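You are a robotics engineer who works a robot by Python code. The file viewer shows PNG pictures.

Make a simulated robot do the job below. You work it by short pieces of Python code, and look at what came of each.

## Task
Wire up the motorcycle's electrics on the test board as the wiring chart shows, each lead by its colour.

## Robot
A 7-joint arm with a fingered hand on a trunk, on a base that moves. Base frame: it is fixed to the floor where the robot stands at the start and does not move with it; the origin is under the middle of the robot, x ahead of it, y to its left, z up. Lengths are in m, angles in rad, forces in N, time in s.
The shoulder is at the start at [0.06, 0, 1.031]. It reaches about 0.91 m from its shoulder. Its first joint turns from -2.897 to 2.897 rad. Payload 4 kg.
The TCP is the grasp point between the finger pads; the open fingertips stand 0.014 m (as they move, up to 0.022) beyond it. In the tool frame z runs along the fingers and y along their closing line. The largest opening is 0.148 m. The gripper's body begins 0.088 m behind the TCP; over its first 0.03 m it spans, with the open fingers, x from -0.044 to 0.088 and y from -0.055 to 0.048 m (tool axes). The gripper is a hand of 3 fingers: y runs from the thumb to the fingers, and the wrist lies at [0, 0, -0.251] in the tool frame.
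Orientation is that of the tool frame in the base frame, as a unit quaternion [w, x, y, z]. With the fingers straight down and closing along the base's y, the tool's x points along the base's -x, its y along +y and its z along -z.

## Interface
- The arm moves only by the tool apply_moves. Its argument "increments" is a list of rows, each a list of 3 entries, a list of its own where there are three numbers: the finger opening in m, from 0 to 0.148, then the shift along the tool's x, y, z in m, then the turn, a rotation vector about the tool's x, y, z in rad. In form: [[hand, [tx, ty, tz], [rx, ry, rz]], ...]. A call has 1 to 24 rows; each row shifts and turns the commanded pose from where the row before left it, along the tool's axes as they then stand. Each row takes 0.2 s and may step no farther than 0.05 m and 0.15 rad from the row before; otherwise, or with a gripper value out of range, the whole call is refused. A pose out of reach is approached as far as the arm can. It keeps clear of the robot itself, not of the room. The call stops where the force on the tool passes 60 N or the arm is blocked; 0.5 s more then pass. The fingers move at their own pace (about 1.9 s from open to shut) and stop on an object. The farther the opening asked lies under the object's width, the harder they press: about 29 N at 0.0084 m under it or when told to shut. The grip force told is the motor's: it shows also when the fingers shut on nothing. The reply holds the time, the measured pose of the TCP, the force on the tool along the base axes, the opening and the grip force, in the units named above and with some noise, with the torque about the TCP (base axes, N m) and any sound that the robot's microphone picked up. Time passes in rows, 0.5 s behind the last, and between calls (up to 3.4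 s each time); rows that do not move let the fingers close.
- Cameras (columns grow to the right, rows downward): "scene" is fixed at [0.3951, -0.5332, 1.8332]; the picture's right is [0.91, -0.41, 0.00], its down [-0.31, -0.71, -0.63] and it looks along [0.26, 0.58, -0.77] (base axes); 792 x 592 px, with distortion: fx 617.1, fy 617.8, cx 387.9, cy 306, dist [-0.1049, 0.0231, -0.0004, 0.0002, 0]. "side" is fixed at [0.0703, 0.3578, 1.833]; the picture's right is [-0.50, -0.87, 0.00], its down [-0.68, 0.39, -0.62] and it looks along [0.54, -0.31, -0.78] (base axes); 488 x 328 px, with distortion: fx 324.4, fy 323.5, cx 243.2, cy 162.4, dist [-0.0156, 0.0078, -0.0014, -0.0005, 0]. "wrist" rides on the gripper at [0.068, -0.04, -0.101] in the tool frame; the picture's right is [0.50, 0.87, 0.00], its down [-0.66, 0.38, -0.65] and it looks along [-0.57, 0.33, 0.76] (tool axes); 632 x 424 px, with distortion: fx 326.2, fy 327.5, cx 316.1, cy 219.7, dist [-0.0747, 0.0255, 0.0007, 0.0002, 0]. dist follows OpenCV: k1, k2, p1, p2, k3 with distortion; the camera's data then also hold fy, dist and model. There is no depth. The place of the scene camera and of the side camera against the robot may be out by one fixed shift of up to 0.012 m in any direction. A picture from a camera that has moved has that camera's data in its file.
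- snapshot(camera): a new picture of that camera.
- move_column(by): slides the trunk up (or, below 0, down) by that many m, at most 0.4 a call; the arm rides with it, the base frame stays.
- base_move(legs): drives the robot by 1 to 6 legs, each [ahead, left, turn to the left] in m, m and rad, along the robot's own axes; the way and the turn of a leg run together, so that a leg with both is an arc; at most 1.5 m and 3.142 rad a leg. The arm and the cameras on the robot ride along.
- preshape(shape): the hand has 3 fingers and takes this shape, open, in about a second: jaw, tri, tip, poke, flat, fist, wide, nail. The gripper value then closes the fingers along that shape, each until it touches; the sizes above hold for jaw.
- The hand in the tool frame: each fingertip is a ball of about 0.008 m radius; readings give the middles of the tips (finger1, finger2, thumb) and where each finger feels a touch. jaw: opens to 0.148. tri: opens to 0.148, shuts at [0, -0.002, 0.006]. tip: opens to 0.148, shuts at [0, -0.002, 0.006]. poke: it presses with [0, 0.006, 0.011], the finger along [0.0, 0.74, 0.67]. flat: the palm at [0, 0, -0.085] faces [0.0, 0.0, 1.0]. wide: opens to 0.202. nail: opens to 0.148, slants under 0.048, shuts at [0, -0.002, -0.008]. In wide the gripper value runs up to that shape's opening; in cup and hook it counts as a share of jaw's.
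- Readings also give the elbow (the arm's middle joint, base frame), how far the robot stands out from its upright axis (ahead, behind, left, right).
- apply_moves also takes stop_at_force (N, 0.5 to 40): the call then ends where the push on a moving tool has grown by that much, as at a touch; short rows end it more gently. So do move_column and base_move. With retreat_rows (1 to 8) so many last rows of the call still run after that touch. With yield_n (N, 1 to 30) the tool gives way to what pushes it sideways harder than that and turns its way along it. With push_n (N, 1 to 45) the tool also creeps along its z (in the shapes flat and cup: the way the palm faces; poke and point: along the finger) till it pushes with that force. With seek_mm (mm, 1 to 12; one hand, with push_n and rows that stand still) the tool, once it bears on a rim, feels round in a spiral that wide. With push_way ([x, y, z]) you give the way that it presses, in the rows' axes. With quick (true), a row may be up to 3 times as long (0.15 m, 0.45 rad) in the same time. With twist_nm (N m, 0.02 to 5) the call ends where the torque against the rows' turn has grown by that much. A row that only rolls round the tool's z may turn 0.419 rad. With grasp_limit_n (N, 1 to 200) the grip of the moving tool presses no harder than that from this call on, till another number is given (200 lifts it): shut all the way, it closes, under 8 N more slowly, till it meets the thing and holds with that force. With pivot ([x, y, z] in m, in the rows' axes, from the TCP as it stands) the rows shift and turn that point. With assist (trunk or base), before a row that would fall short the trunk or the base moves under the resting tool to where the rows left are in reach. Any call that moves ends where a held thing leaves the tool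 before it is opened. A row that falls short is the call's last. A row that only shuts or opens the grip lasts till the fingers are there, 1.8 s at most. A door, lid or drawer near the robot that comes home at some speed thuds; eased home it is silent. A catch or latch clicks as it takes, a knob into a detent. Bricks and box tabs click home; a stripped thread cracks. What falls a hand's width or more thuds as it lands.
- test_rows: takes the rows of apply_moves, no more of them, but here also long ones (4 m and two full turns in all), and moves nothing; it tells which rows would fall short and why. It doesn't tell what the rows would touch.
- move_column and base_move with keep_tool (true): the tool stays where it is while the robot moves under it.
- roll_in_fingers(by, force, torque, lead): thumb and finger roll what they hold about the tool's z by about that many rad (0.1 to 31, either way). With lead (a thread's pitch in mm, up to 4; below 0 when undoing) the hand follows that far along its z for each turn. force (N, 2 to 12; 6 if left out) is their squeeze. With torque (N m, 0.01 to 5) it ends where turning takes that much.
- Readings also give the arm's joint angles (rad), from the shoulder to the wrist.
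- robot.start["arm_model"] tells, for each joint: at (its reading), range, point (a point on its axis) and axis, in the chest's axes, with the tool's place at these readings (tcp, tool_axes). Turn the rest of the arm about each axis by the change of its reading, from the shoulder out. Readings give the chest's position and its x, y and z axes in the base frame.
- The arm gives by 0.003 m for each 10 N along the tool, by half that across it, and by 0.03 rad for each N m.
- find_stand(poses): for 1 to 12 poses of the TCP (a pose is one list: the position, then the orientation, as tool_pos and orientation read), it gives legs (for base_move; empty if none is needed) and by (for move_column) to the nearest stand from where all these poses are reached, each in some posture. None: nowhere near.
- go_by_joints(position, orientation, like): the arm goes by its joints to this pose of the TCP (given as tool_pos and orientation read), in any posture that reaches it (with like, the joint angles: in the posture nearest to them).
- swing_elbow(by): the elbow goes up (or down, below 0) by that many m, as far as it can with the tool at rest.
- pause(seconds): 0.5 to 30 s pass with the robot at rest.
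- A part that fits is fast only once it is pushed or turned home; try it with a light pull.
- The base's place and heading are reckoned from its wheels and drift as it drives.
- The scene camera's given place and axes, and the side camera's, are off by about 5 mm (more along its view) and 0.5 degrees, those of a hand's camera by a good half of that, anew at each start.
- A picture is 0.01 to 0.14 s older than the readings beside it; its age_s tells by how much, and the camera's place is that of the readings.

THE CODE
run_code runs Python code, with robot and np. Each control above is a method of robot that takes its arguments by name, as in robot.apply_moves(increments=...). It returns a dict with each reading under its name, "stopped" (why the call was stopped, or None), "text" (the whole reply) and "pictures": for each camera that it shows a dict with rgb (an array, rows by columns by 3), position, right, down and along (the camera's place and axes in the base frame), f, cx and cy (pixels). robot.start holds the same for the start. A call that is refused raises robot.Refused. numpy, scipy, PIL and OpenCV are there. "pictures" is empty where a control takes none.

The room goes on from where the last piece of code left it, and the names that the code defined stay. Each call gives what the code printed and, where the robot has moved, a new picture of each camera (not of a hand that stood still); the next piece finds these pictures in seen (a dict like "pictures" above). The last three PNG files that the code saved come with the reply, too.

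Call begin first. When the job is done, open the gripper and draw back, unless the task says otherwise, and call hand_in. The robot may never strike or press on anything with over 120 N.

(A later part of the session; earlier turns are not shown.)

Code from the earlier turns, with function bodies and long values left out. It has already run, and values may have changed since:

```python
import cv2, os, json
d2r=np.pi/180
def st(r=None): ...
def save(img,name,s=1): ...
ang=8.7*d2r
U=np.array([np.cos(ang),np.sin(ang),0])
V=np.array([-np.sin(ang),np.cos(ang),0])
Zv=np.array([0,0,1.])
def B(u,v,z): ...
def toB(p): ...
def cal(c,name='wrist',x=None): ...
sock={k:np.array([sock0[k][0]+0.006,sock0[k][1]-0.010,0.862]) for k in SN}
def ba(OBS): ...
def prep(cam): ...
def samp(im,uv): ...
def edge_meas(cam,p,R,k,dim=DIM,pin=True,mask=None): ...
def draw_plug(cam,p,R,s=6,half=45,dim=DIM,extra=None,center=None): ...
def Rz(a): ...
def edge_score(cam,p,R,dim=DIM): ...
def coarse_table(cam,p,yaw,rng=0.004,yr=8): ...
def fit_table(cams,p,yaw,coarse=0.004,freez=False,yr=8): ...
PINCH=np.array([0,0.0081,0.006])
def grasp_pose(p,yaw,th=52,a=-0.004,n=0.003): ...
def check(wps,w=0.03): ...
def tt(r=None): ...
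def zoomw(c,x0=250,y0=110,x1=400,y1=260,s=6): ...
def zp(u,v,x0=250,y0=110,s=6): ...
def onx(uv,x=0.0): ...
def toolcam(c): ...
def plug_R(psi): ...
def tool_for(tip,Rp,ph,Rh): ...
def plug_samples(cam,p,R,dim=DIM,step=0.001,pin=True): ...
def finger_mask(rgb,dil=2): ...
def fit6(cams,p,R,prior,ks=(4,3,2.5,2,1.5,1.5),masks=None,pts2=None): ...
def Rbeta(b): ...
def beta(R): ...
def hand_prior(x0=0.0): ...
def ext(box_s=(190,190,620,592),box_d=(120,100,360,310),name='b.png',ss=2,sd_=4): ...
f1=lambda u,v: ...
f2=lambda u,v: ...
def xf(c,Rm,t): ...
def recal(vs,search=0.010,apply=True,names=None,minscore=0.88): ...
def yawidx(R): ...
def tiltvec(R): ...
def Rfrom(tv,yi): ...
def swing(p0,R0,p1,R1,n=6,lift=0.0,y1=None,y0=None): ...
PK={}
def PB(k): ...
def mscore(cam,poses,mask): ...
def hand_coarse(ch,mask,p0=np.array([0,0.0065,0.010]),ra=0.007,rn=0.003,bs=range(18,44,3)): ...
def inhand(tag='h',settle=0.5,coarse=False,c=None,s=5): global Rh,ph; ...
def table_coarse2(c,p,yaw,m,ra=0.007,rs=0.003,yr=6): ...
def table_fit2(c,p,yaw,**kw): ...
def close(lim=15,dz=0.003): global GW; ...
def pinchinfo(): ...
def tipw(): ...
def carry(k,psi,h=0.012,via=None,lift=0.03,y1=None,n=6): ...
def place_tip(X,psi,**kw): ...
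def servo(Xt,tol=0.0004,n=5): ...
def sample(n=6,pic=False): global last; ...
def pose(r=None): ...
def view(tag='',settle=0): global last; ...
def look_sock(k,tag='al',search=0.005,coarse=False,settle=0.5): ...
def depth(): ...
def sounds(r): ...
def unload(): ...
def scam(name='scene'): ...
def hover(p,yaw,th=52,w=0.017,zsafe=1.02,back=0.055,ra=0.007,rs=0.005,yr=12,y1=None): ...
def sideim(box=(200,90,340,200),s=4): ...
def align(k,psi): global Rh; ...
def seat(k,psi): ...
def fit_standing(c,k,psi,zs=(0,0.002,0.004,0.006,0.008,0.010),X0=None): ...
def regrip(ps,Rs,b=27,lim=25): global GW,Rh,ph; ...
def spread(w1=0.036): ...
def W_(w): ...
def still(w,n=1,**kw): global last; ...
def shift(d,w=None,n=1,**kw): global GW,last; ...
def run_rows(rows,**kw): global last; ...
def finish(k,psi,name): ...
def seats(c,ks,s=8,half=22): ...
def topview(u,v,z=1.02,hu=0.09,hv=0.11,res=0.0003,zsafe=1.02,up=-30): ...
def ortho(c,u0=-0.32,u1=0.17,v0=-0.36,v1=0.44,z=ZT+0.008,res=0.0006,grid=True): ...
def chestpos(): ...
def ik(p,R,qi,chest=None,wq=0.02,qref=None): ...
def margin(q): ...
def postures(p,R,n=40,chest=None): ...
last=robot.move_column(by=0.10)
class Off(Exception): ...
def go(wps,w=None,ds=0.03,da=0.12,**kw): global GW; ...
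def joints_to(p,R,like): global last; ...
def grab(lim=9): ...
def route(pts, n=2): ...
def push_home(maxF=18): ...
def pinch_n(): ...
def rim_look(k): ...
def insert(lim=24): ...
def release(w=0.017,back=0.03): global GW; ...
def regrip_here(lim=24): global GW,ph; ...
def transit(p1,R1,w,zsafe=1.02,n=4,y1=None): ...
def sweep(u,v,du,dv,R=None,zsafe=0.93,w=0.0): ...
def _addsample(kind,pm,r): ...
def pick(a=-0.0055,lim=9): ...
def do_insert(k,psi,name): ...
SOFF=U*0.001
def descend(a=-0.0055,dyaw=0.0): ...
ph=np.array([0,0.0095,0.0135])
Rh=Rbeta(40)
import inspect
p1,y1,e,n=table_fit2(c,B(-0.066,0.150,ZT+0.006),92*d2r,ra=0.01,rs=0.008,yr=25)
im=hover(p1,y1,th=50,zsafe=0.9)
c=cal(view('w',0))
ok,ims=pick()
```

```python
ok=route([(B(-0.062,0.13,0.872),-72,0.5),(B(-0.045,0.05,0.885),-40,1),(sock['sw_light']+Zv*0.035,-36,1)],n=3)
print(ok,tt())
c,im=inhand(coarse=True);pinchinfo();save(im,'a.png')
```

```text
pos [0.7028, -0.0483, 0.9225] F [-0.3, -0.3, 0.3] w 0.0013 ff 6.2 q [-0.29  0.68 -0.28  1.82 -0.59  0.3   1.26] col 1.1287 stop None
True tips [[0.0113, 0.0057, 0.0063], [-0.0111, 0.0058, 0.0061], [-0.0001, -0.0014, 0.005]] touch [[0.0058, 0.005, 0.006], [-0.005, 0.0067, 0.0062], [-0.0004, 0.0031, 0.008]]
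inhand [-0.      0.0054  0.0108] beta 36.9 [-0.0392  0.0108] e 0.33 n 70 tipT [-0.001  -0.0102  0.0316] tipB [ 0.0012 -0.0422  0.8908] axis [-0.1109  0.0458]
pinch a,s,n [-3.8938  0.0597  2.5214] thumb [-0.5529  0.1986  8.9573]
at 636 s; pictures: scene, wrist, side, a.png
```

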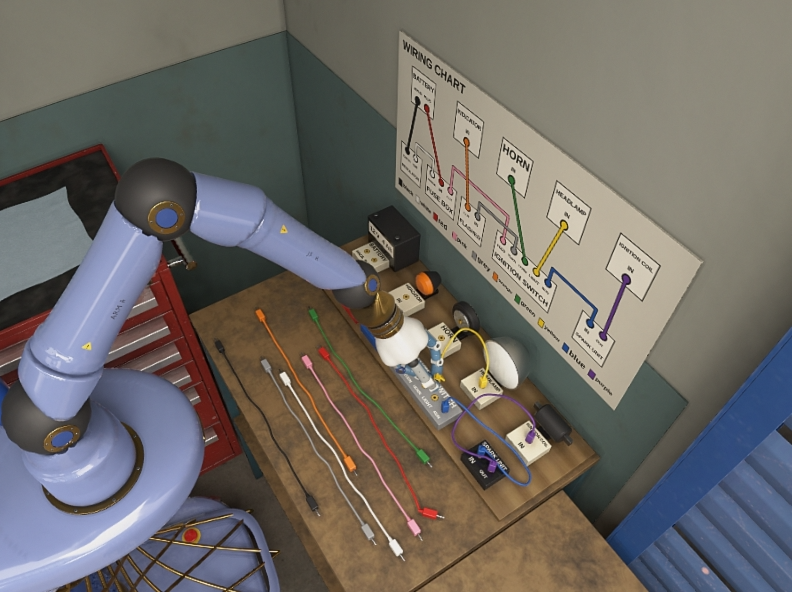

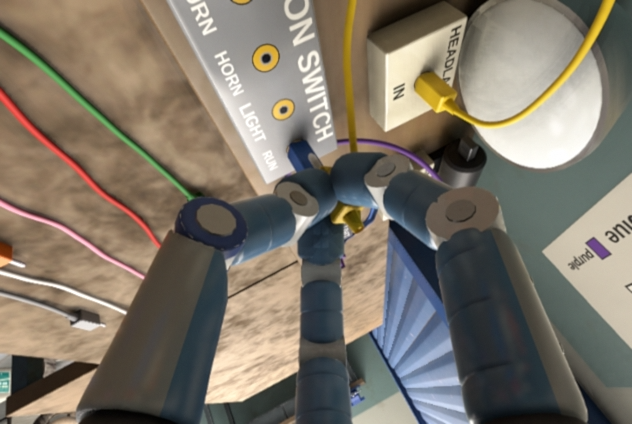

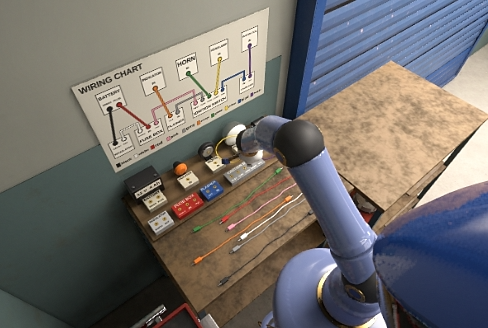

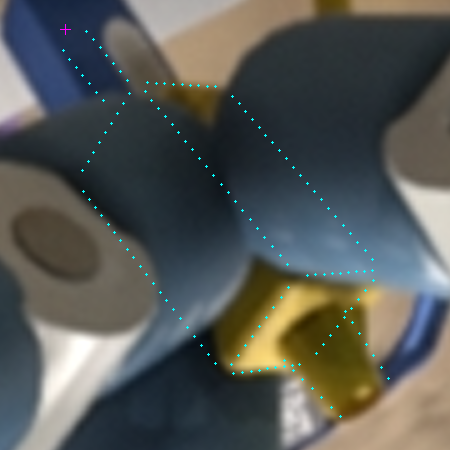

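```python
def inhand(tag='h',settle=0.5,coarse=False,c=None,s=5,usethumb=True):
    global ph,Rh
    c=c or view(tag,settle);ch=toolcam(c);tp=np.array(c['tips']);m=finger_mask(ch['rgb'],1)
    tch=last.get('touch');th_ok=usethumb and tch is not None and tch[2] is not None
    x0=(tp[0,0]+tp[1,0])/2*0.5
    if coarse:
        poses=[]
        for b in range(10,47,2):
            R=Rbeta(b)
            if th_ok:
                A,N=np.meshgrid(np.arange(-0.008,0.0081,0.0005),np.arange(-0.001,0.00101,0.0005))
                p0=np.array([x0,0.0065,0.011]);p0=p0+R[:,2]*((tp[2]-p0)@R[:,2]-0.0119)
            else:
                A,N=np.meshgrid(np.arange(-0.007,0.0071,0.0005),np.arange(-0.003,0.0051,0.0005));p0=np.array([x0,0.0065,0.010])
            poses.append((R,p0+A.reshape(-1,1)*R[:,0]+N.reshape(-1,1)*R[:,2]))
        sc,ph,Rh=mscore(ch,poses,m)[0]
    pr=(lambda p,R:np.r_[(p[0]-x0)/0.0003,R[0,0]/0.02,R[0,2]/0.04,((tp[2]-p)@R[:,2]-0.0119)/0.0007]) if th_ok else hand_prior(x0)
    ph,Rh,e,n=fit6([ch],ph,Rh,pr,ks=(3,2.5,2,1.5,1.5),masks=[m])
    p,R=c['tool'];tipw=p+R@(ph+Rh[:,0]*0.026);ax=R@Rh[:,0]
    print('inhand',ph,'beta %.1f'%beta(Rh),Rh[0,[0,2]],'e %.2f n %d'%(e,n),'thumb n %.1f'%((tp[2]-ph)@Rh[:,2]*1000),th_ok,'tipB',toB(tipw),'axis',np.array([ax@U,ax@V]))
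    return c,draw_plug(ch,ph,Rh,s,45,center=ph)
c,im=inhand(coarse=True,settle=0);pinchinfo();save(im,'a.png')
```

```text
inhand [0.     0.0082 0.0121] beta 27.2 [-0.0166 -0.0163] e 0.25 n 61 thumb n 11.8 True tipB [ 0.007  -0.0469  0.8909] axis [ 0.0254 -0.0561]
pinch a,s,n [-4.167  -0.0669  4.8976] thumb [-1.9585 -0.016  11.8057]
at 636 s; pictures: a.png
```

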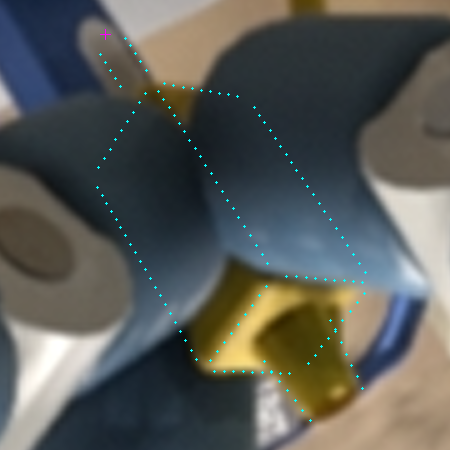

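```python
print(SOFF)
do_insert('sw_light',-36,'yellow')
```

```text
[0.001  0.0002 0.    ]
inhand [0.0001 0.0082 0.0121] beta 27.3 [-0.0151 -0.0201] e 0.25 n 59 thumb n 11.8 True tipB [ 0.007  -0.0469  0.8909] axis [ 0.0261 -0.0547]
inhand [-0.0003  0.008   0.012 ] beta 27.4 [-0.0097  0.0049] e 0.23 n 72 thumb n 11.6 True tipB [ 0.0083 -0.0452  0.8653] axis [0.0057 0.006 ]
   socket seen at offset [ 1.2 -1.8] score 0.98 tip-socket (u,v,z) mm [ 0.4549  2.111  11.6254] 6
inhand [-0.      0.0076  0.0114] beta 27.2 [-0.0252  0.0185] e 0.30 n 69 thumb n 13.1 True tipB [ 0.0071 -0.0477  0.8602] axis [-0.0026 -0.0083]
   socket seen at offset [ 0.8 -1.8] score 0.97 tip-socket (u,v,z) mm [-0.2716 -0.386   6.5409] 8
inhand [-0.0001  0.0078  0.0116] beta 26.6 [-0.0213  0.0088] e 0.28 n 67 thumb n 12.1 True tipB [ 0.0071 -0.0469  0.8577] axis [ 0.0065 -0.0125]
   socket seen at offset [ 0.6 -0.8] score 0.95 tip-socket (u,v,z) mm [-0.0788 -0.5942  4.0129] 10
pinch a,s,n [-4.0784  0.1553  4.0027] thumb [-0.8867 -0.242  12.0773]
enter [-0.7, 1.4, 2.7] depth 2.7 None
   [-1.0, 0.6, 3.8] 0.0016 depth 4.5
   [0.6, 0.6, 2.7] 0.0016 depth 6.3 [] 
   [-0.5, 2.8, 7.1] 0.0015 depth 8.2 [] 
   [-0.7, 1.9, 10.0] 0.0016 depth 9.7 [] 
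   [-0.2, 2.0, 9.5] 0.0015 depth 12.2 [] 
   [-2.3, 2.9, 10.0] 0.0016 depth 13.7 ['heard: snap'] 
  home [-2.9, 1.4, 12.2] depth 14.0 []
pull [-0.4, 0.1, -0.9] depth 12.7 []
open [-0.1, 0.6, -0.1] 0.0145 [None, [-0.0065, 0.0078, 0.0057], None] []
clear [0.0, 0.1, -0.8] None
seated plug offset [ 0.2385 -0.4537 12.0415] e 0.43 n 121
at 655 s; pictures: scene, wrist, side, a.png
```

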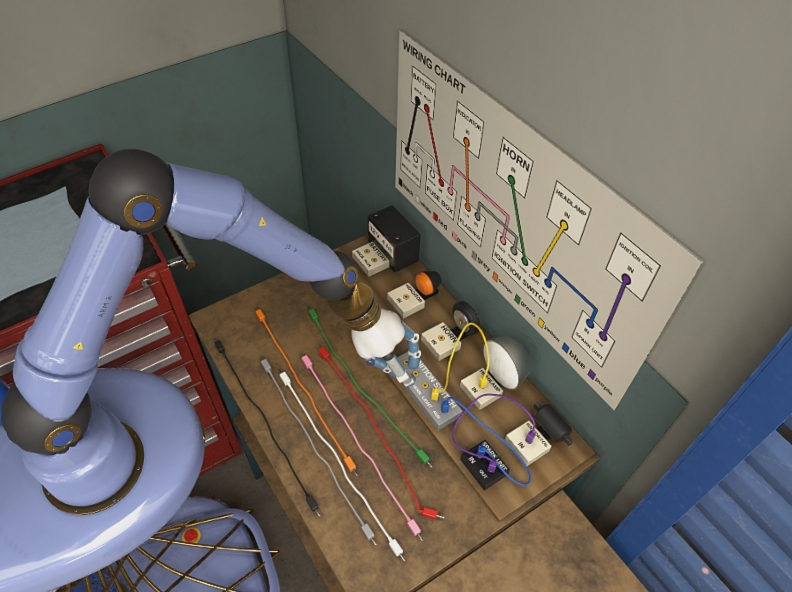

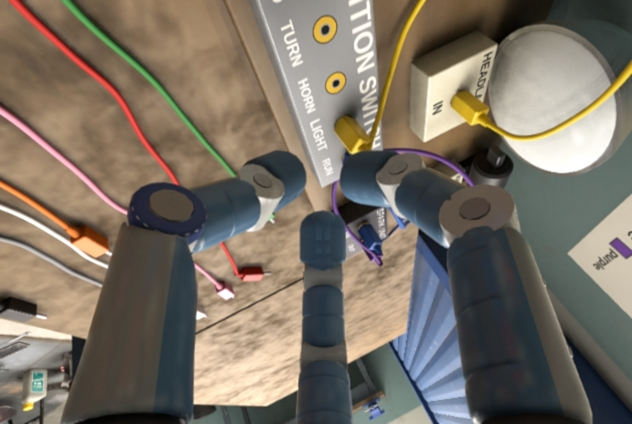

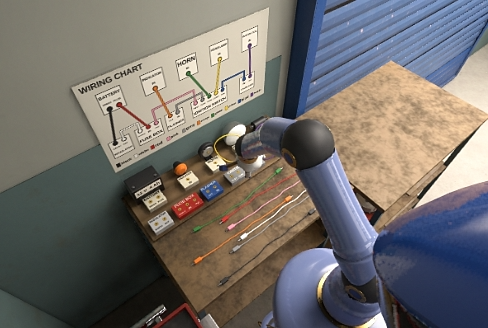

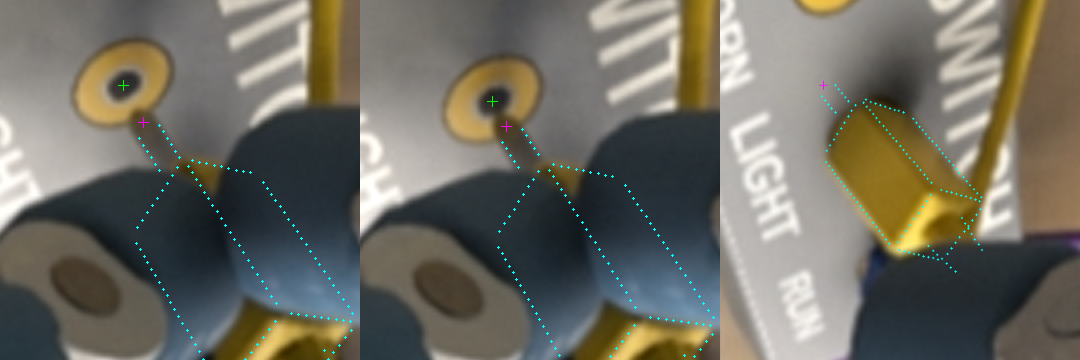

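```python
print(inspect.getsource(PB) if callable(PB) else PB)
im=hover(PB('greenL'),ang+np.pi/2,th=50,zsafe=0.96)
save(im,'a.png')
```

```text
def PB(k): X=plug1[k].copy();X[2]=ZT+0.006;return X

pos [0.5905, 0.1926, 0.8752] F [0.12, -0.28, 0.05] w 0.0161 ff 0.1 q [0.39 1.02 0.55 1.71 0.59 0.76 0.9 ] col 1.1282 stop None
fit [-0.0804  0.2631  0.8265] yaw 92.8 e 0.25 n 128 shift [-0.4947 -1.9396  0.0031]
at 659 s; pictures: scene, wrist, side, a.png
```

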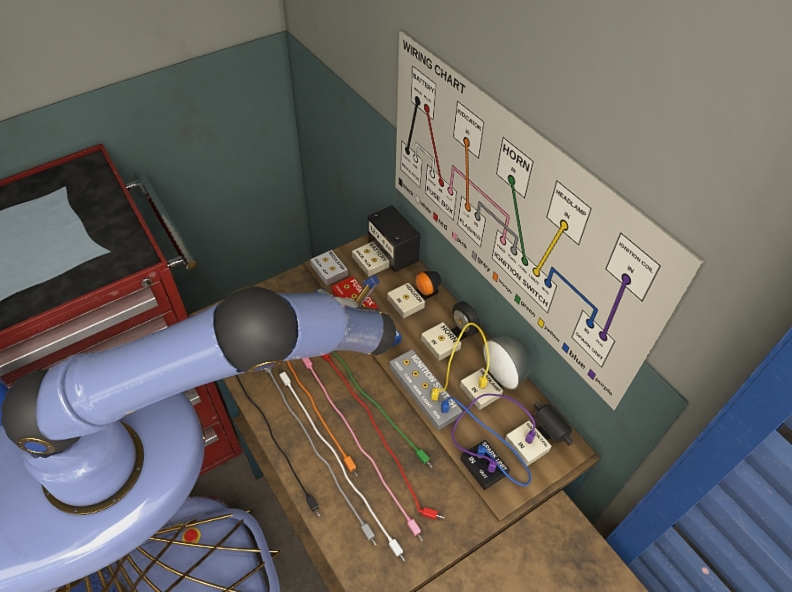

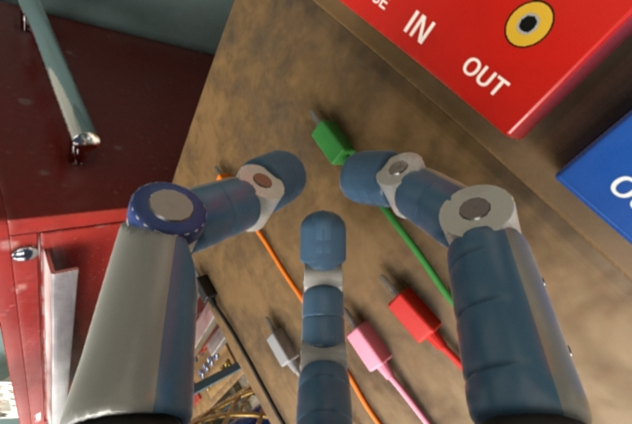

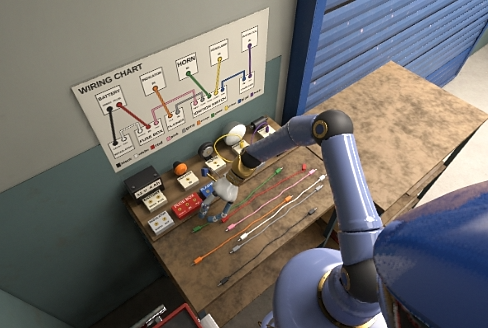

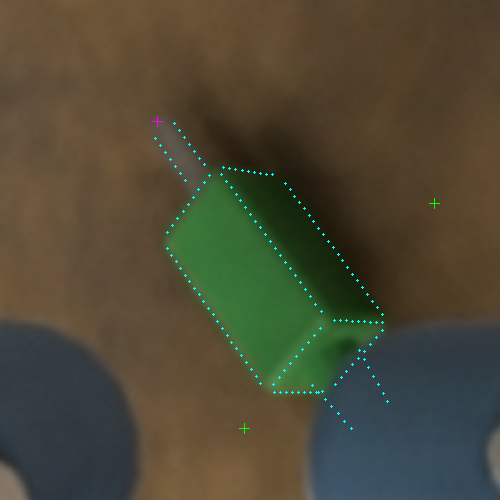

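```python
ok,ims=pick();print(ok,tt())
save(np.hstack([cv2.resize(i,(400,400)) for i in ims]),'a.png')
```

```text
refit shift(plug frame) [-0.254  -0.453  -0.0057] yaw 93.1 e 0.28 n 82
pos [0.5821, 0.2299, 0.839] F [0.2, 0.7, 1.2] w 0.0164 ff 0.0 q [0.37 1.11 0.6  1.78 0.69 0.55 0.85] col 1.1282 stop stopped in row 8: the force on the tool changed by as much as was asked; the commanded pose now lies on the row's line, as far along as the tool got tips [[0.0132, 0.0077, 0.0066], [-0.0141, 0.0084, 0.0058], [0.0003, -0.0174, 0.0061]] touch [None, [-0.0164, 0.0152, 0.0109], None]
pinch in plug frame [-5.7137 -0.0933  1.5758]
pos [0.5824, 0.2315, 0.8364] F [-0.06, 0.03, 2.41] w 0.0062 ff 9.2 q [0.37 1.11 0.6  1.77 0.69 0.54 0.84] col 1.1282 stop None tips [[0.0118, 0.0048, 0.0052], [-0.0107, 0.005, 0.0068], [0.0005, -0.0042, 0.004]] touch [[0.0053, 0.0046, 0.006], [-0.0057, 0.0049, 0.0048], [-0.0001, -0.0011, 0.0073]]
pos [0.5821, 0.2303, 0.8649] F [-0.2, 0.0, 1.3] w 0.0062 ff 8.5 q [0.37 1.04 0.61 1.8  0.7  0.58 0.89] col 1.1282 stop None
inhand [0.0002 0.0046 0.0119] beta 32.7 [-0.0326 -0.0043] e 0.23 n 62 thumb n 11.7 True tipB [-0.0787  0.2902  0.8503] axis [0.0682 0.9897]
pinch a,s,n [-6.0361 -0.1489  3.4671] thumb [-1.9351 -0.2681 11.7068]
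True tips [[0.0118, 0.0048, 0.0052], [-0.0107, 0.0051, 0.0048], [0.0005, -0.0042, 0.004]] touch [[0.0067, 0.0049, 0.0051], [-0.0054, 0.005, 0.0041], [0.0001, 0.0003, 0.0064]]
at 669 s; pictures: scene, wrist, side, a.png
```

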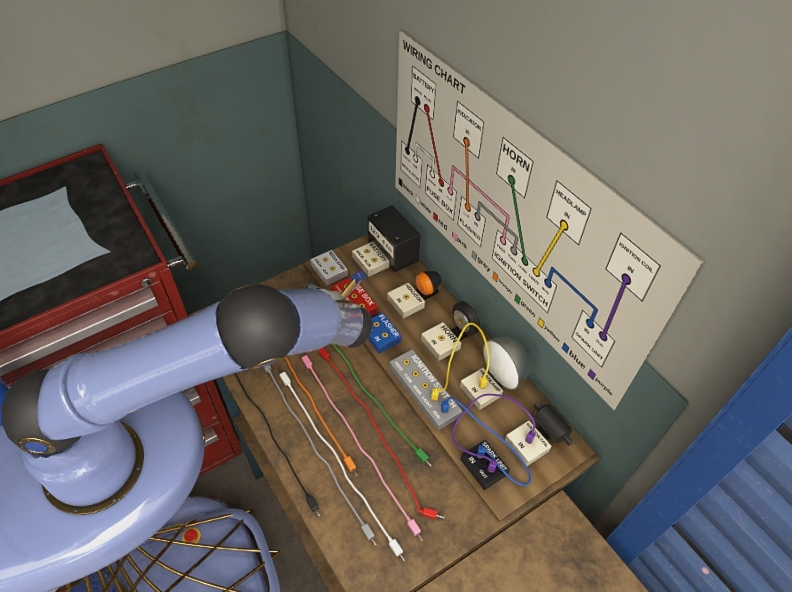

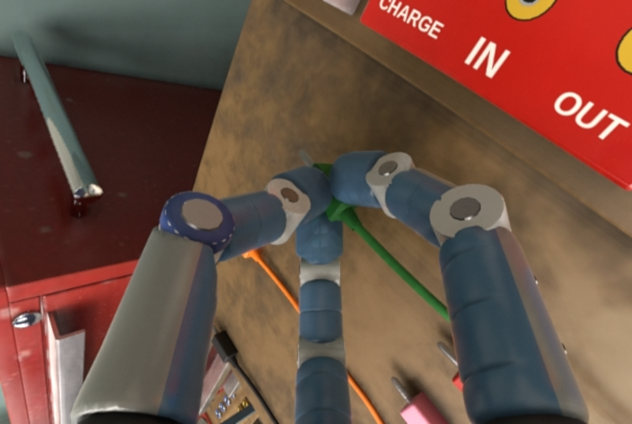

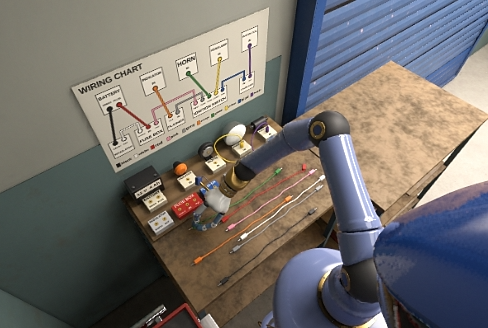

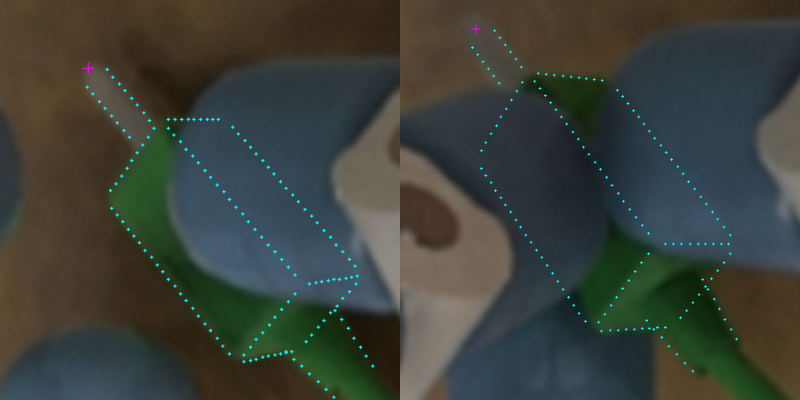

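```python
ok=route([(B(-0.07,0.235,0.90),-62,0.6),(B(-0.02,0.16,0.91),-20,1),(sock['horn']+Zv*0.04,-5,1)],n=3)
print(ok,tt())
c,im=inhand(coarse=True);pinchinfo();save(im,'a.png')
```

```text
pos [0.7796, 0.0598, 0.9274] F [-0.7, -0.2, 0.0] w 0.0062 ff 8.7 q [-0.12  0.77  0.04  1.61 -0.66  0.26  0.84] col 1.1282 stop None
True tips [[0.0114, 0.0052, 0.0049], [-0.0107, 0.0051, 0.0048], [0.0005, -0.0042, 0.004]] touch [[0.0052, 0.0051, 0.0048], [-0.0059, 0.0052, 0.0051], [-0.0004, -0.0002, 0.0069]]
inhand [0.0002 0.0054 0.0116] beta 28.1 [-0.0309 -0.0029] e 0.27 n 62 thumb n 12.1 True tipB [0.0997 0.056  0.8943] axis [ 0.0756 -0.0494]
pinch a,s,n [-5.8601 -0.0117  3.4395] thumb [-2.2115 -0.2993 12.0866]
at 677 s; pictures: scene, wrist, side, a.png
```

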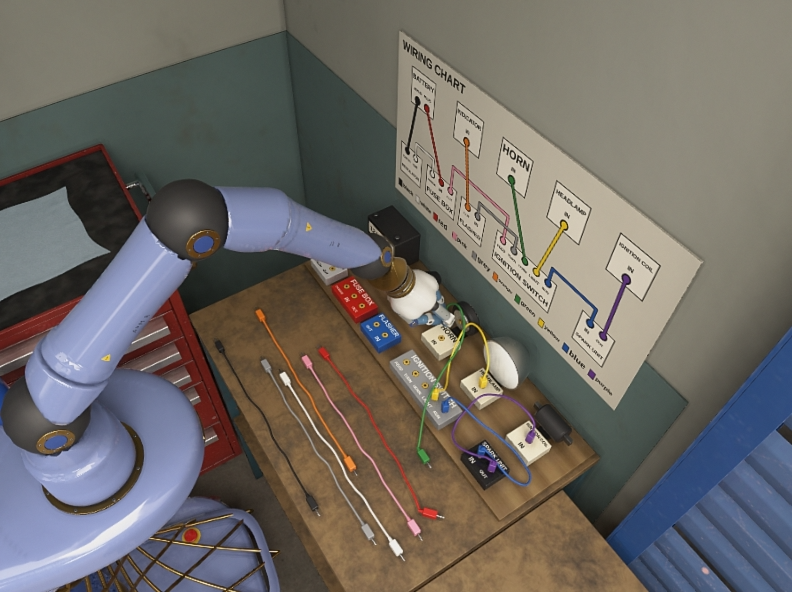

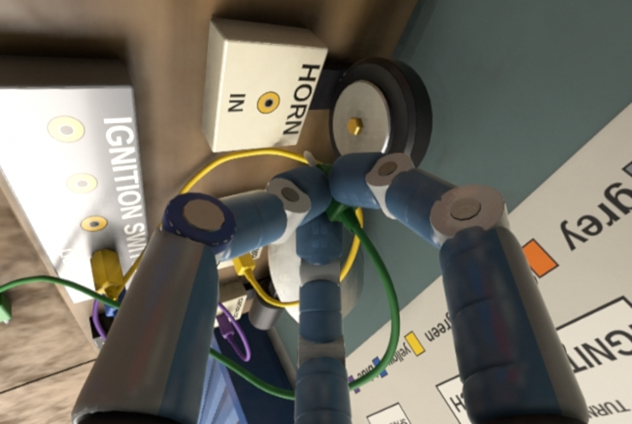

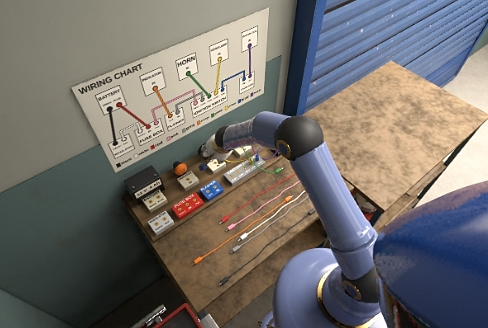

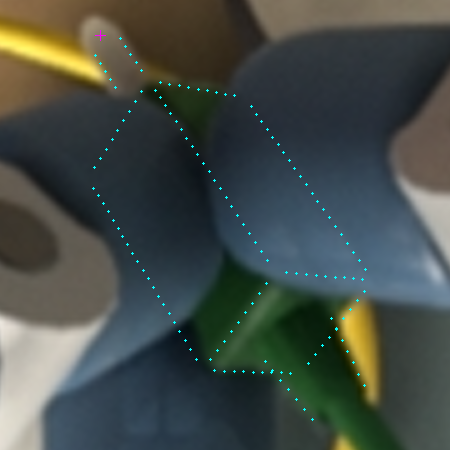

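```python
do_insert('horn',-5,'green')
```

```text
inhand [0.0002 0.0055 0.0117] beta 27.7 [-0.0442  0.0043] e 0.31 n 62 thumb n 12.1 True tipB [0.0999 0.0556 0.8943] axis [ 0.0798 -0.0641]
inhand [0.0003 0.0051 0.0119] beta 30.6 [-0.0017  0.0204] e 0.28 n 69 thumb n 12.1 True tipB [0.0965 0.0598 0.8646] axis [-0.0417  0.0615]
   socket seen at offset [ 0.4 -0.4] score 0.94 tip-socket (u,v,z) mm [-0.618   2.7889 10.9164] 6
inhand [0.0002 0.0052 0.012 ] beta 29.8 [-0.0152  0.0104] e 0.24 n 65 thumb n 12.1 True tipB [0.0975 0.0548 0.8614] axis [ 0.0128 -0.0206]
   socket seen at offset [ 0.6 -1.2] score 0.93 tip-socket (u,v,z) mm [ 0.2163 -1.367   7.7546] 8
inhand [0.0002 0.0054 0.0118] beta 29.1 [-0.0167  0.0194] e 0.25 n 65 thumb n 12.1 True tipB [0.0979 0.057  0.8579] axis [ 0.0228 -0.0262]
   socket seen at offset [ 1.8 -1.2] score 0.85 tip-socket (u,v,z) mm [-0.6019  0.7775  4.2505] 10
inhand [0.0002 0.0054 0.0117] beta 28.8 [-0.0135  0.0139] e 0.24 n 67 thumb n 12.0 True tipB [0.0985 0.0566 0.8569] axis [ 0.0277 -0.024 ]
   socket seen at offset [ 1.6 -1.4] score 0.86 tip-socket (u,v,z) mm [0.1521 0.6195 3.2181] 12
inhand [0.0002 0.0051 0.0117] beta 29.8 [-0.0125  0.0167] e 0.25 n 69 thumb n 12.6 True tipB [0.0974 0.0548 0.8563] axis [ 0.0137 -0.0176]
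   socket seen at offset [ 1.6 -2.4] score 0.84 tip-socket (u,v,z) mm [-0.9427 -0.1722  2.6529] 14
inhand [0.0002 0.0051 0.0115] beta 29.4 [-0.016   0.0111] e 0.27 n 66 thumb n 12.5 True tipB [0.0985 0.0556 0.8562] axis [ 0.0179 -0.0225]
   socket seen at offset [ 0.4 -1.2] score 0.85 tip-socket (u,v,z) mm [ 1.3882 -0.5987  2.5281] 15
pinch a,s,n [-5.8491  0.0121  3.2471] thumb [-1.154   0.0898 12.4817]
NOT INSERTED
at 683 s; pictures: scene, wrist, side, a.png
```

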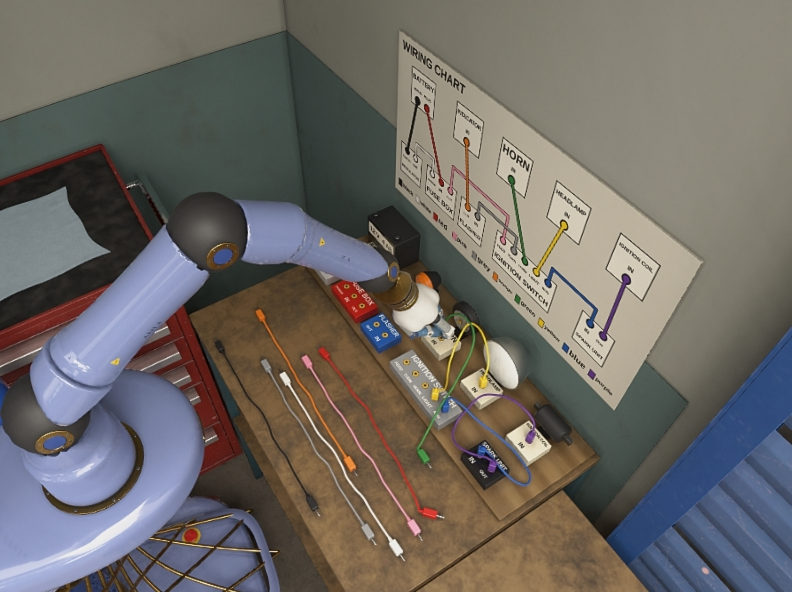

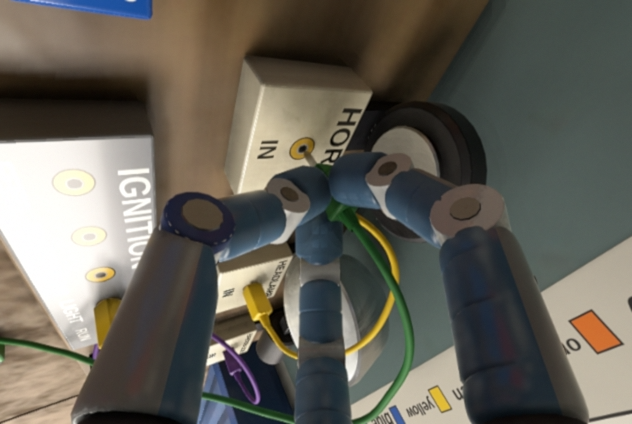

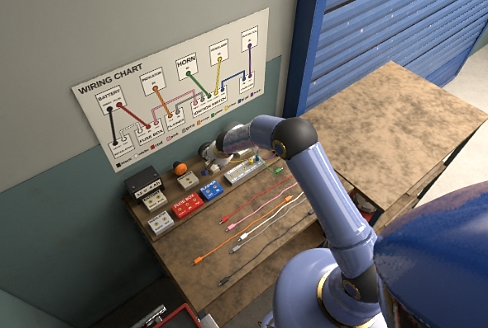

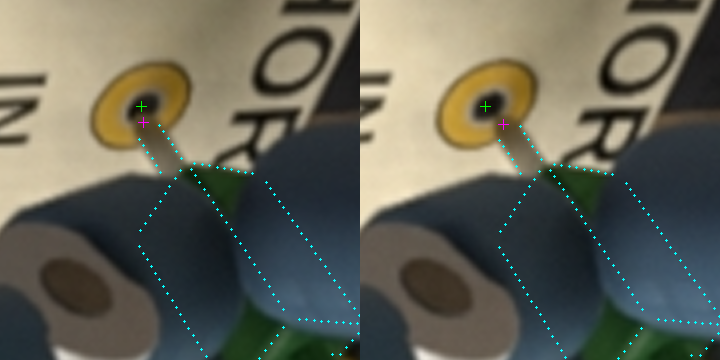

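```python
def fine(k,nmax=5):
    ims=[];ok=False
    for i in range(nmax):
        X,s,im,tip=look_sock(k,settle=0.5);ims.append(im)
        if s<0.7: print('socket not seen');return False,ims
        e=X-tip;ax=pose()[1]@Rh[:,0];tilt=np.linalg.norm(ax[:2])
        if np.linalg.norm(e[:2])<0.0007 and -e[2]<0.0048: ok=tilt<0.09;break
        d=e+Zv*0.0035;d[:2]*=0.7 if np.linalg.norm(e[:2])<0.002 else 0.9
        shift(d,0.0,2)
    return ok,ims
def align(k,psi):
    global Rh
    ims=[];inhand(settle=0,coarse=True)
    place_tip(sock[k]+SOFF+Zv*0.012,psi,ds=0.012,stop_at_force=4)
    if last['stopped']: print(st(),tt());return False,ims
    X,s,im,tip=look_sock(k,settle=0.5,coarse=True);ims.append(im)
    if s<0.72: print('socket not seen');return False,ims
    e=X-tip;ax=pose()[1]@Rh[:,0];tilt=np.linalg.norm(ax[:2])
    if tilt>0.06: place_tip(X+Zv*0.007,psi,ds=0.006,da=0.06)
    else: shift(e+Zv*0.005,0.0,2)
    ok,im2=fine(k);return ok,ims+im2
def do_fine(k,psi,name):
    ok,ims=fine(k);pinchinfo();ims=ims[-2:]
    if ok:
        im=finish(k,psi,name)
        if im is not None: ims.append(cv2.resize(im,(360,360)))
    else: print('NOT INSERTED')
    if ims: save(np.hstack(ims),'a.png')
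do_fine('horn',-5,'green')
```

```text
inhand [0.0002 0.0051 0.0117] beta 29.3 [-0.0185  0.0087] e 0.25 n 65 thumb n 12.5 True tipB [0.0992 0.0555 0.8574] axis [ 0.0196 -0.0254]
   socket seen at offset [ 2.  -2.2] score 0.85 tip-socket (u,v,z) mm [0.4608 0.3033 3.7293] 14
pinch a,s,n [-5.9571 -0.0233  3.3045] thumb [-1.2808  0.0204 12.5489]
enter [-0.6, 1.3, 3.1] depth 3.0 None
   [-1.2, 1.0, 1.9] 0.0057 depth 5.2
   [-1.5, 0.5, 5.3] 0.0058 depth 6.6 [] 
   [-1.6, 1.0, 6.6] 0.0059 depth 7.0 [] 
   [-3.6, 0.9, 9.7] 0.0059 depth 8.9 [] 
   [-0.9, 0.1, 8.2] 0.0059 depth 12.6 ['heard: snap'] 
  home [-2.0, 0.6, 10.1] depth 13.7 []
pull [-0.2, 0.8, -1.5] depth 11.9 []
open [0.4, 0.5, 0.3] 0.0148 None []
clear [-0.4, 0.1, -0.3] None
seated plug offset [ 1.4956 -0.9257 11.9937] e 0.38 n 128
at 697 s; pictures: scene, wrist, side, a.png
```

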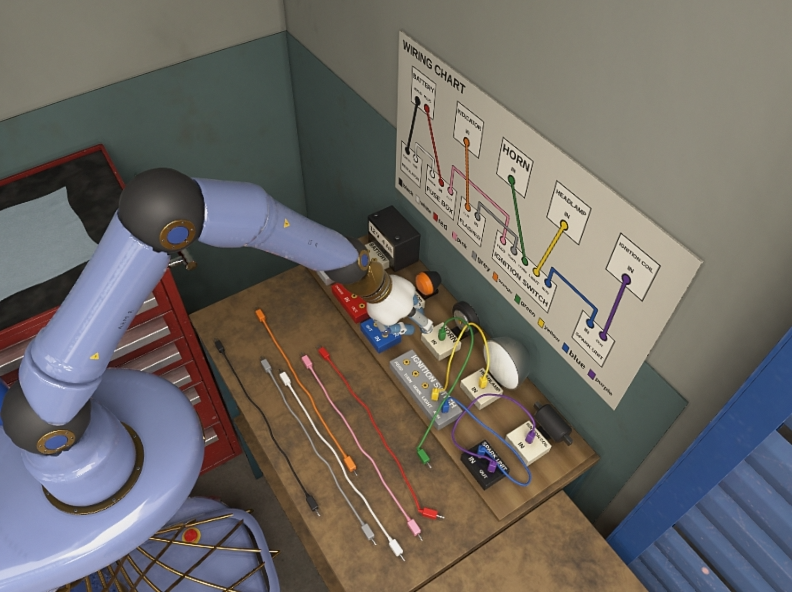

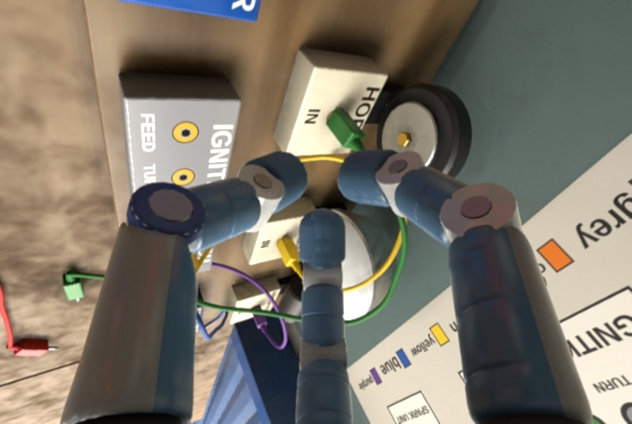

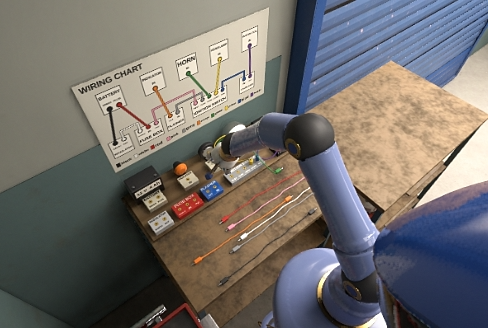

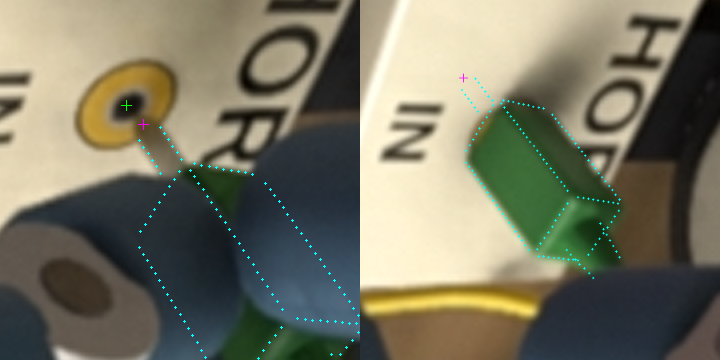

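```python
p,R=pose();go([(p-U*0.05+Zv*0.03,R)],0.017,stop_at_force=5);print(st())
im=hover(PB('greenR'),ang-np.pi/2,th=48,zsafe=1.0,yr=25)
save(im,'a.png')
```

```text
pos [0.6801, 0.0546, 0.9613] F [-1.4, 0.1, 0.4] w 0.0165 ff 0.0 q [-0.16  0.49  0.    1.98 -0.71  0.19  0.9 ] col 1.129 stop None
pos [0.6441, -0.0991, 0.8776] F [-0.24, 0.03, -0.04] w 0.0165 ff 0.2 q [-0.08  0.92  0.14  1.69 -1.22  1.05 -0.63] col 1.1291 stop None
fit [-0.0687 -0.1197  0.8265] yaw -83.4 e 0.24 n 125 shift [ 0.934   2.0898 -0.0009]
at 706 s; pictures: scene, wrist, side, a.png
```

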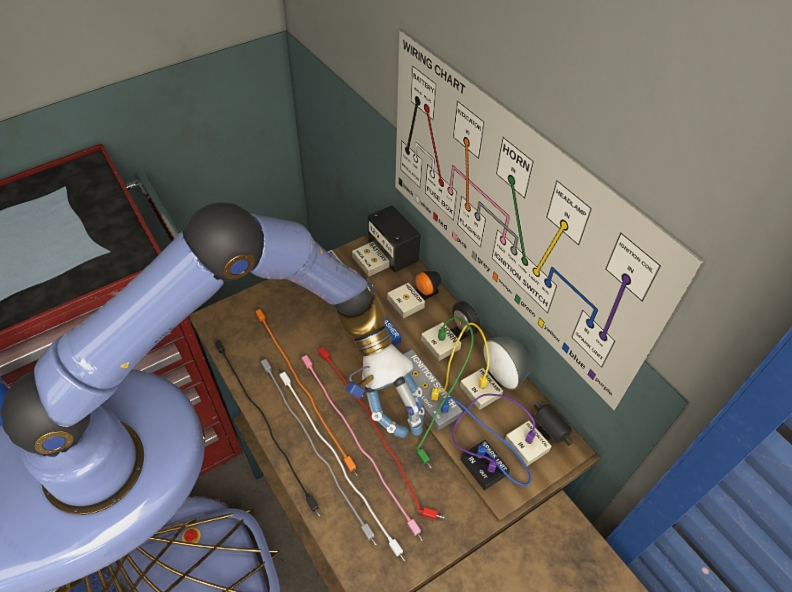

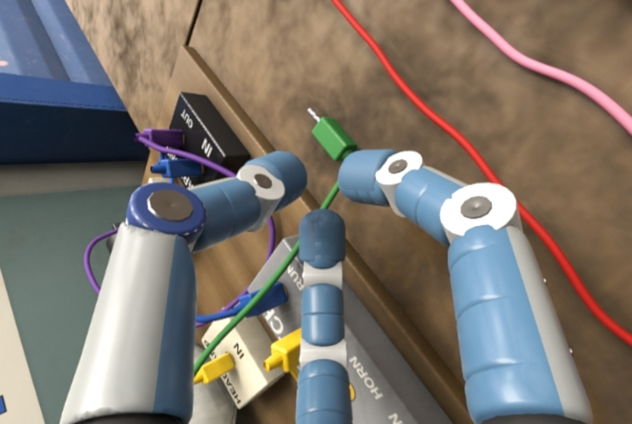

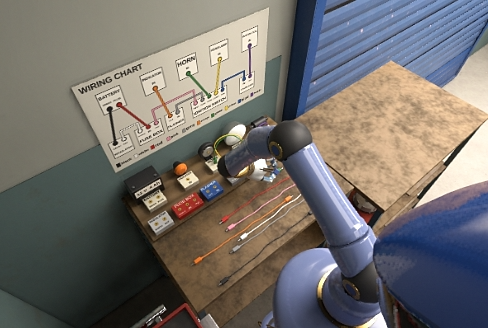

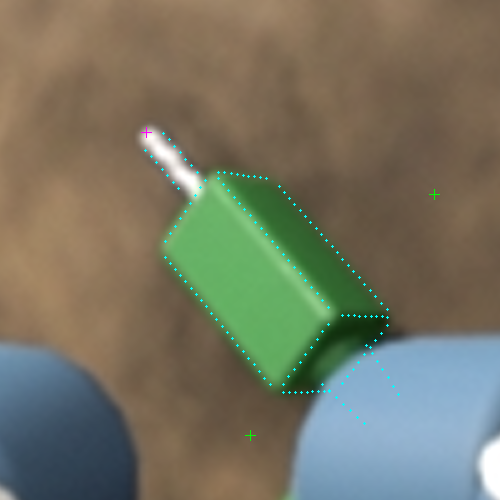

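```python
ok,ims=pick();print(ok,tt())
save(np.hstack([cv2.resize(i,(400,400)) for i in ims]),'a.png')
```

```text
refit shift(plug frame) [-0.7305 -0.5362 -0.0067] yaw -85.5 e 0.21 n 83
STOPPED stopped in row 1: the force on the tool changed by as much as was asked; the commanded pose now lies on the row's line, as far along as the tool got
off target [-0.0001 -0.0001  0.0053] 0.01904874829853928
pos [0.6495, -0.1353, 0.8522] F [-1.3, -1.5, 2.2] w 0.0169 ff 0.0 q [-0.04  0.99  0.1   1.64 -1.23  1.   -0.62] col 1.1291 stop stopped in row 2: the force on the tool changed by as much as was asked; the commanded pose now lies on the row's line, as far along as the tool got tips [[0.0142, 0.0079, 0.0062], [-0.0143, 0.008, 0.006], [-0.0001, -0.0161, 0.0056]] touch [None, [-0.0459, 0.0309, -0.0344], None]
pinch in plug frame [-6.6538 -0.0482 16.1115]
NOT CLOSED
False tips [[0.0142, 0.0079, 0.0062], [-0.0143, 0.008, 0.006], [-0.0001, -0.0161, 0.0056]] touch [None, [-0.0459, 0.0309, -0.0344], None]
at 710 s; pictures: scene, wrist, side, a.png
```

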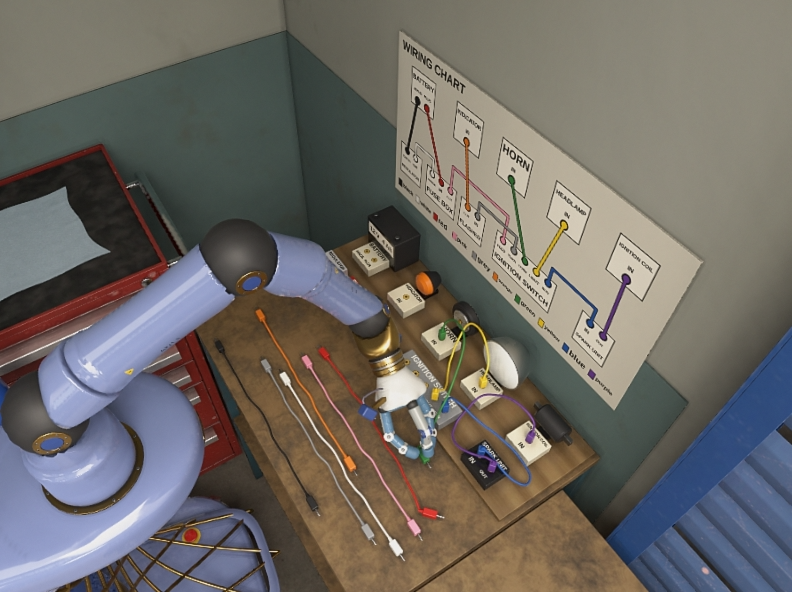

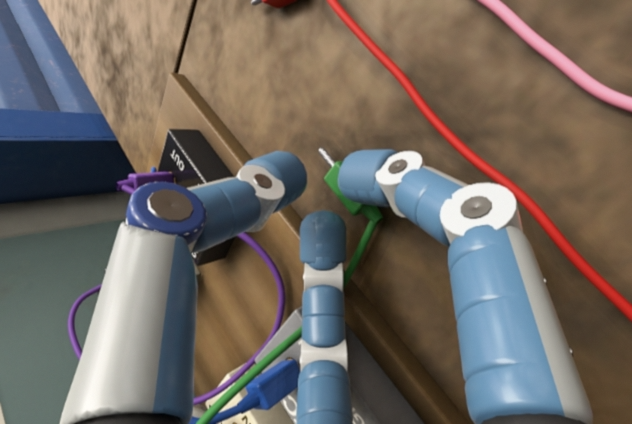

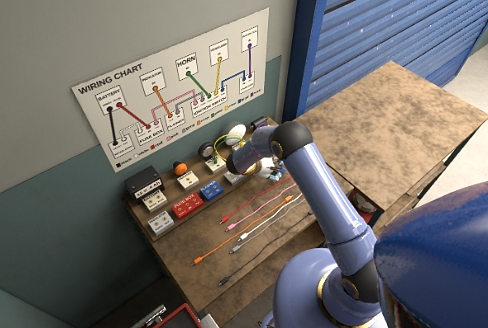

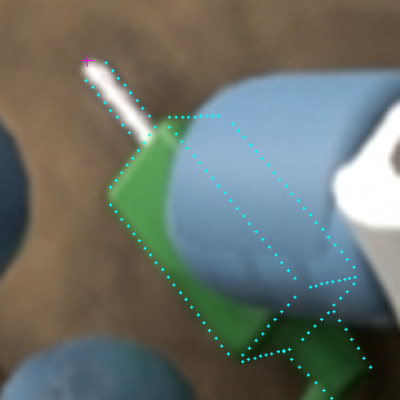

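```python
p,R=pose();print('touch at',toB(p+R@np.array([-0.0459,0.0309,-0.0344])))
shift(Zv*0.012,0.017,2)
g,Rg=grasp_pose(PK['p'],PK['yaw'],28,-0.002)
go([(g+Zv*0.022,Rg)],0.02,ds=0.01,da=0.1);print(st(),tt())
c=cal(view('w',0.5));p1,y1,e,n=table_fit2(c,PK['p'],PK['yaw'],yr=9);print(toB(p1),y1/d2r,e,n)
g,Rg=grasp_pose(p1,y1,28,-0.002)
go([(g+Zv*0.012,Rg)],0.02,ds=0.006,stop_at_force=2.5);print(st(),tt())
if not last['stopped']:
    shift(-Zv*0.010,0.02,6,stop_at_force=2);print(st(),tt())
pt,R=pose();print(Rz(y1).T@(pt+R@PINCH-p1)*1000)
```

```text
touch at [-0.0214 -0.0689  0.8533]
pos [0.6516, -0.1423, 0.8598] F [-0.4, -0.2, 0.0] w 0.0212 ff 0.1 q [ 0.23  0.88  0.27  1.63 -1.    0.85 -0.97] col 1.1291 stop None tips [[0.0156, 0.0093, 0.0067], [-0.0164, 0.0085, 0.005], [-0.0002, -0.0172, 0.0055]] touch None
[-0.0675 -0.1195  0.8265] -93.95404117727674 0.26016248072427955 79
pos [0.6523, -0.1429, 0.8505] F [-0.7, 1.5, 1.9] w 0.0209 ff 0.0 q [ 0.21  0.94  0.25  1.54 -0.92  0.93 -0.89] col 1.1292 stop None tips [[0.0156, 0.0093, 0.0067], [-0.0148, 0.0092, 0.0049], [-0.0002, -0.0172, 0.0055]] touch None
pos [0.6528, -0.1421, 0.8484] F [-1.3, -0.6, 1.8] w 0.0202 ff 0.1 q [ 0.21  0.95  0.25  1.54 -0.93  0.92 -0.88] col 1.1291 stop stopped in row 4: the force on the tool changed by as much as was asked; the commanded pose now lies on the row's line, as far along as the tool got tips [[0.0156, 0.0093, 0.0067], [-0.015, 0.008, 0.0063], [-0.0002, -0.0172, 0.0055]] touch None
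[-2.6996 -0.6859 12.3813]
at 715 s; pictures: scene, wrist, side
```

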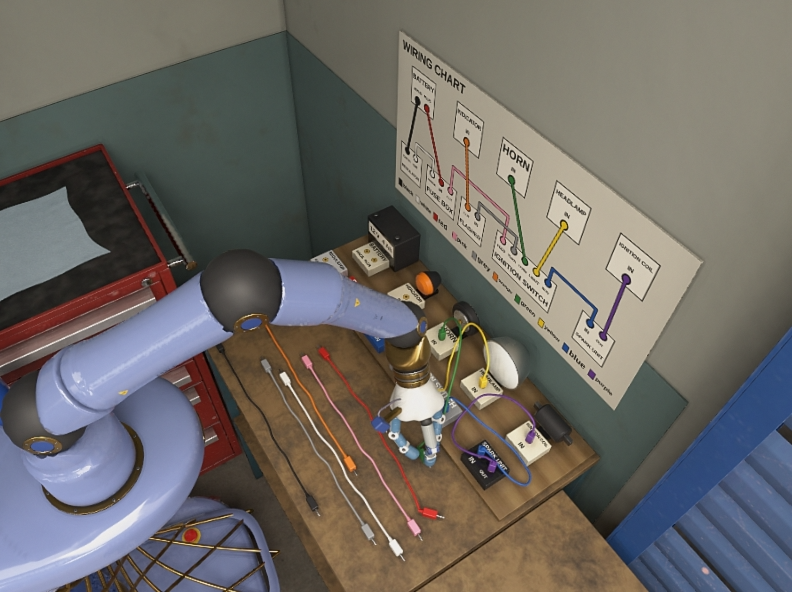

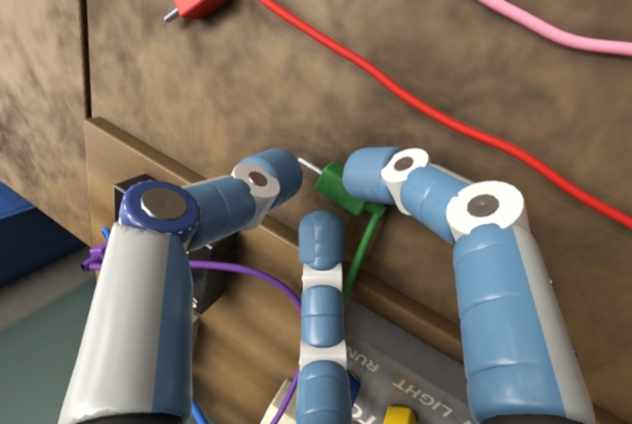

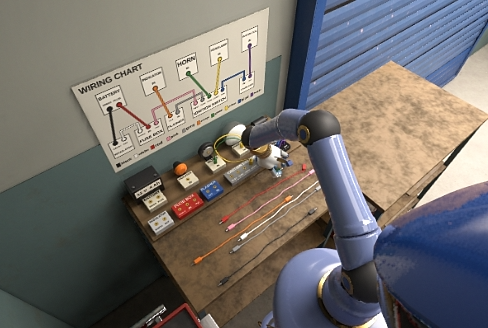

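```python
shift(Zv*0.012-U*0.004,0.02,2)
c=cal(view('w',0.5));p1,y1,e,n=table_fit2(c,PK['p'],PK['yaw'],yr=25);print(toB(p1),y1/d2r,e,n,st())
save(np.hstack([draw_plug(c,p1,Rz(y1),5,50),cv2.resize(ortho(c,-0.12,0.0,-0.18,-0.06,res=0.0002),(500,500))]),'a.png')
```

```text
[-0.0673 -0.1194  0.8265] -93.76700724372283 0.2781652174241136 87 pos [0.6476, -0.1429, 0.8606] F [-0.21, 0.16, -0.37] w 0.0209 ff 0.0 q [ 0.22  0.91  0.26  1.57 -0.92  0.93 -0.89] col 1.1291 stop None
at 717 s; pictures: scene, wrist, side, a.png
```

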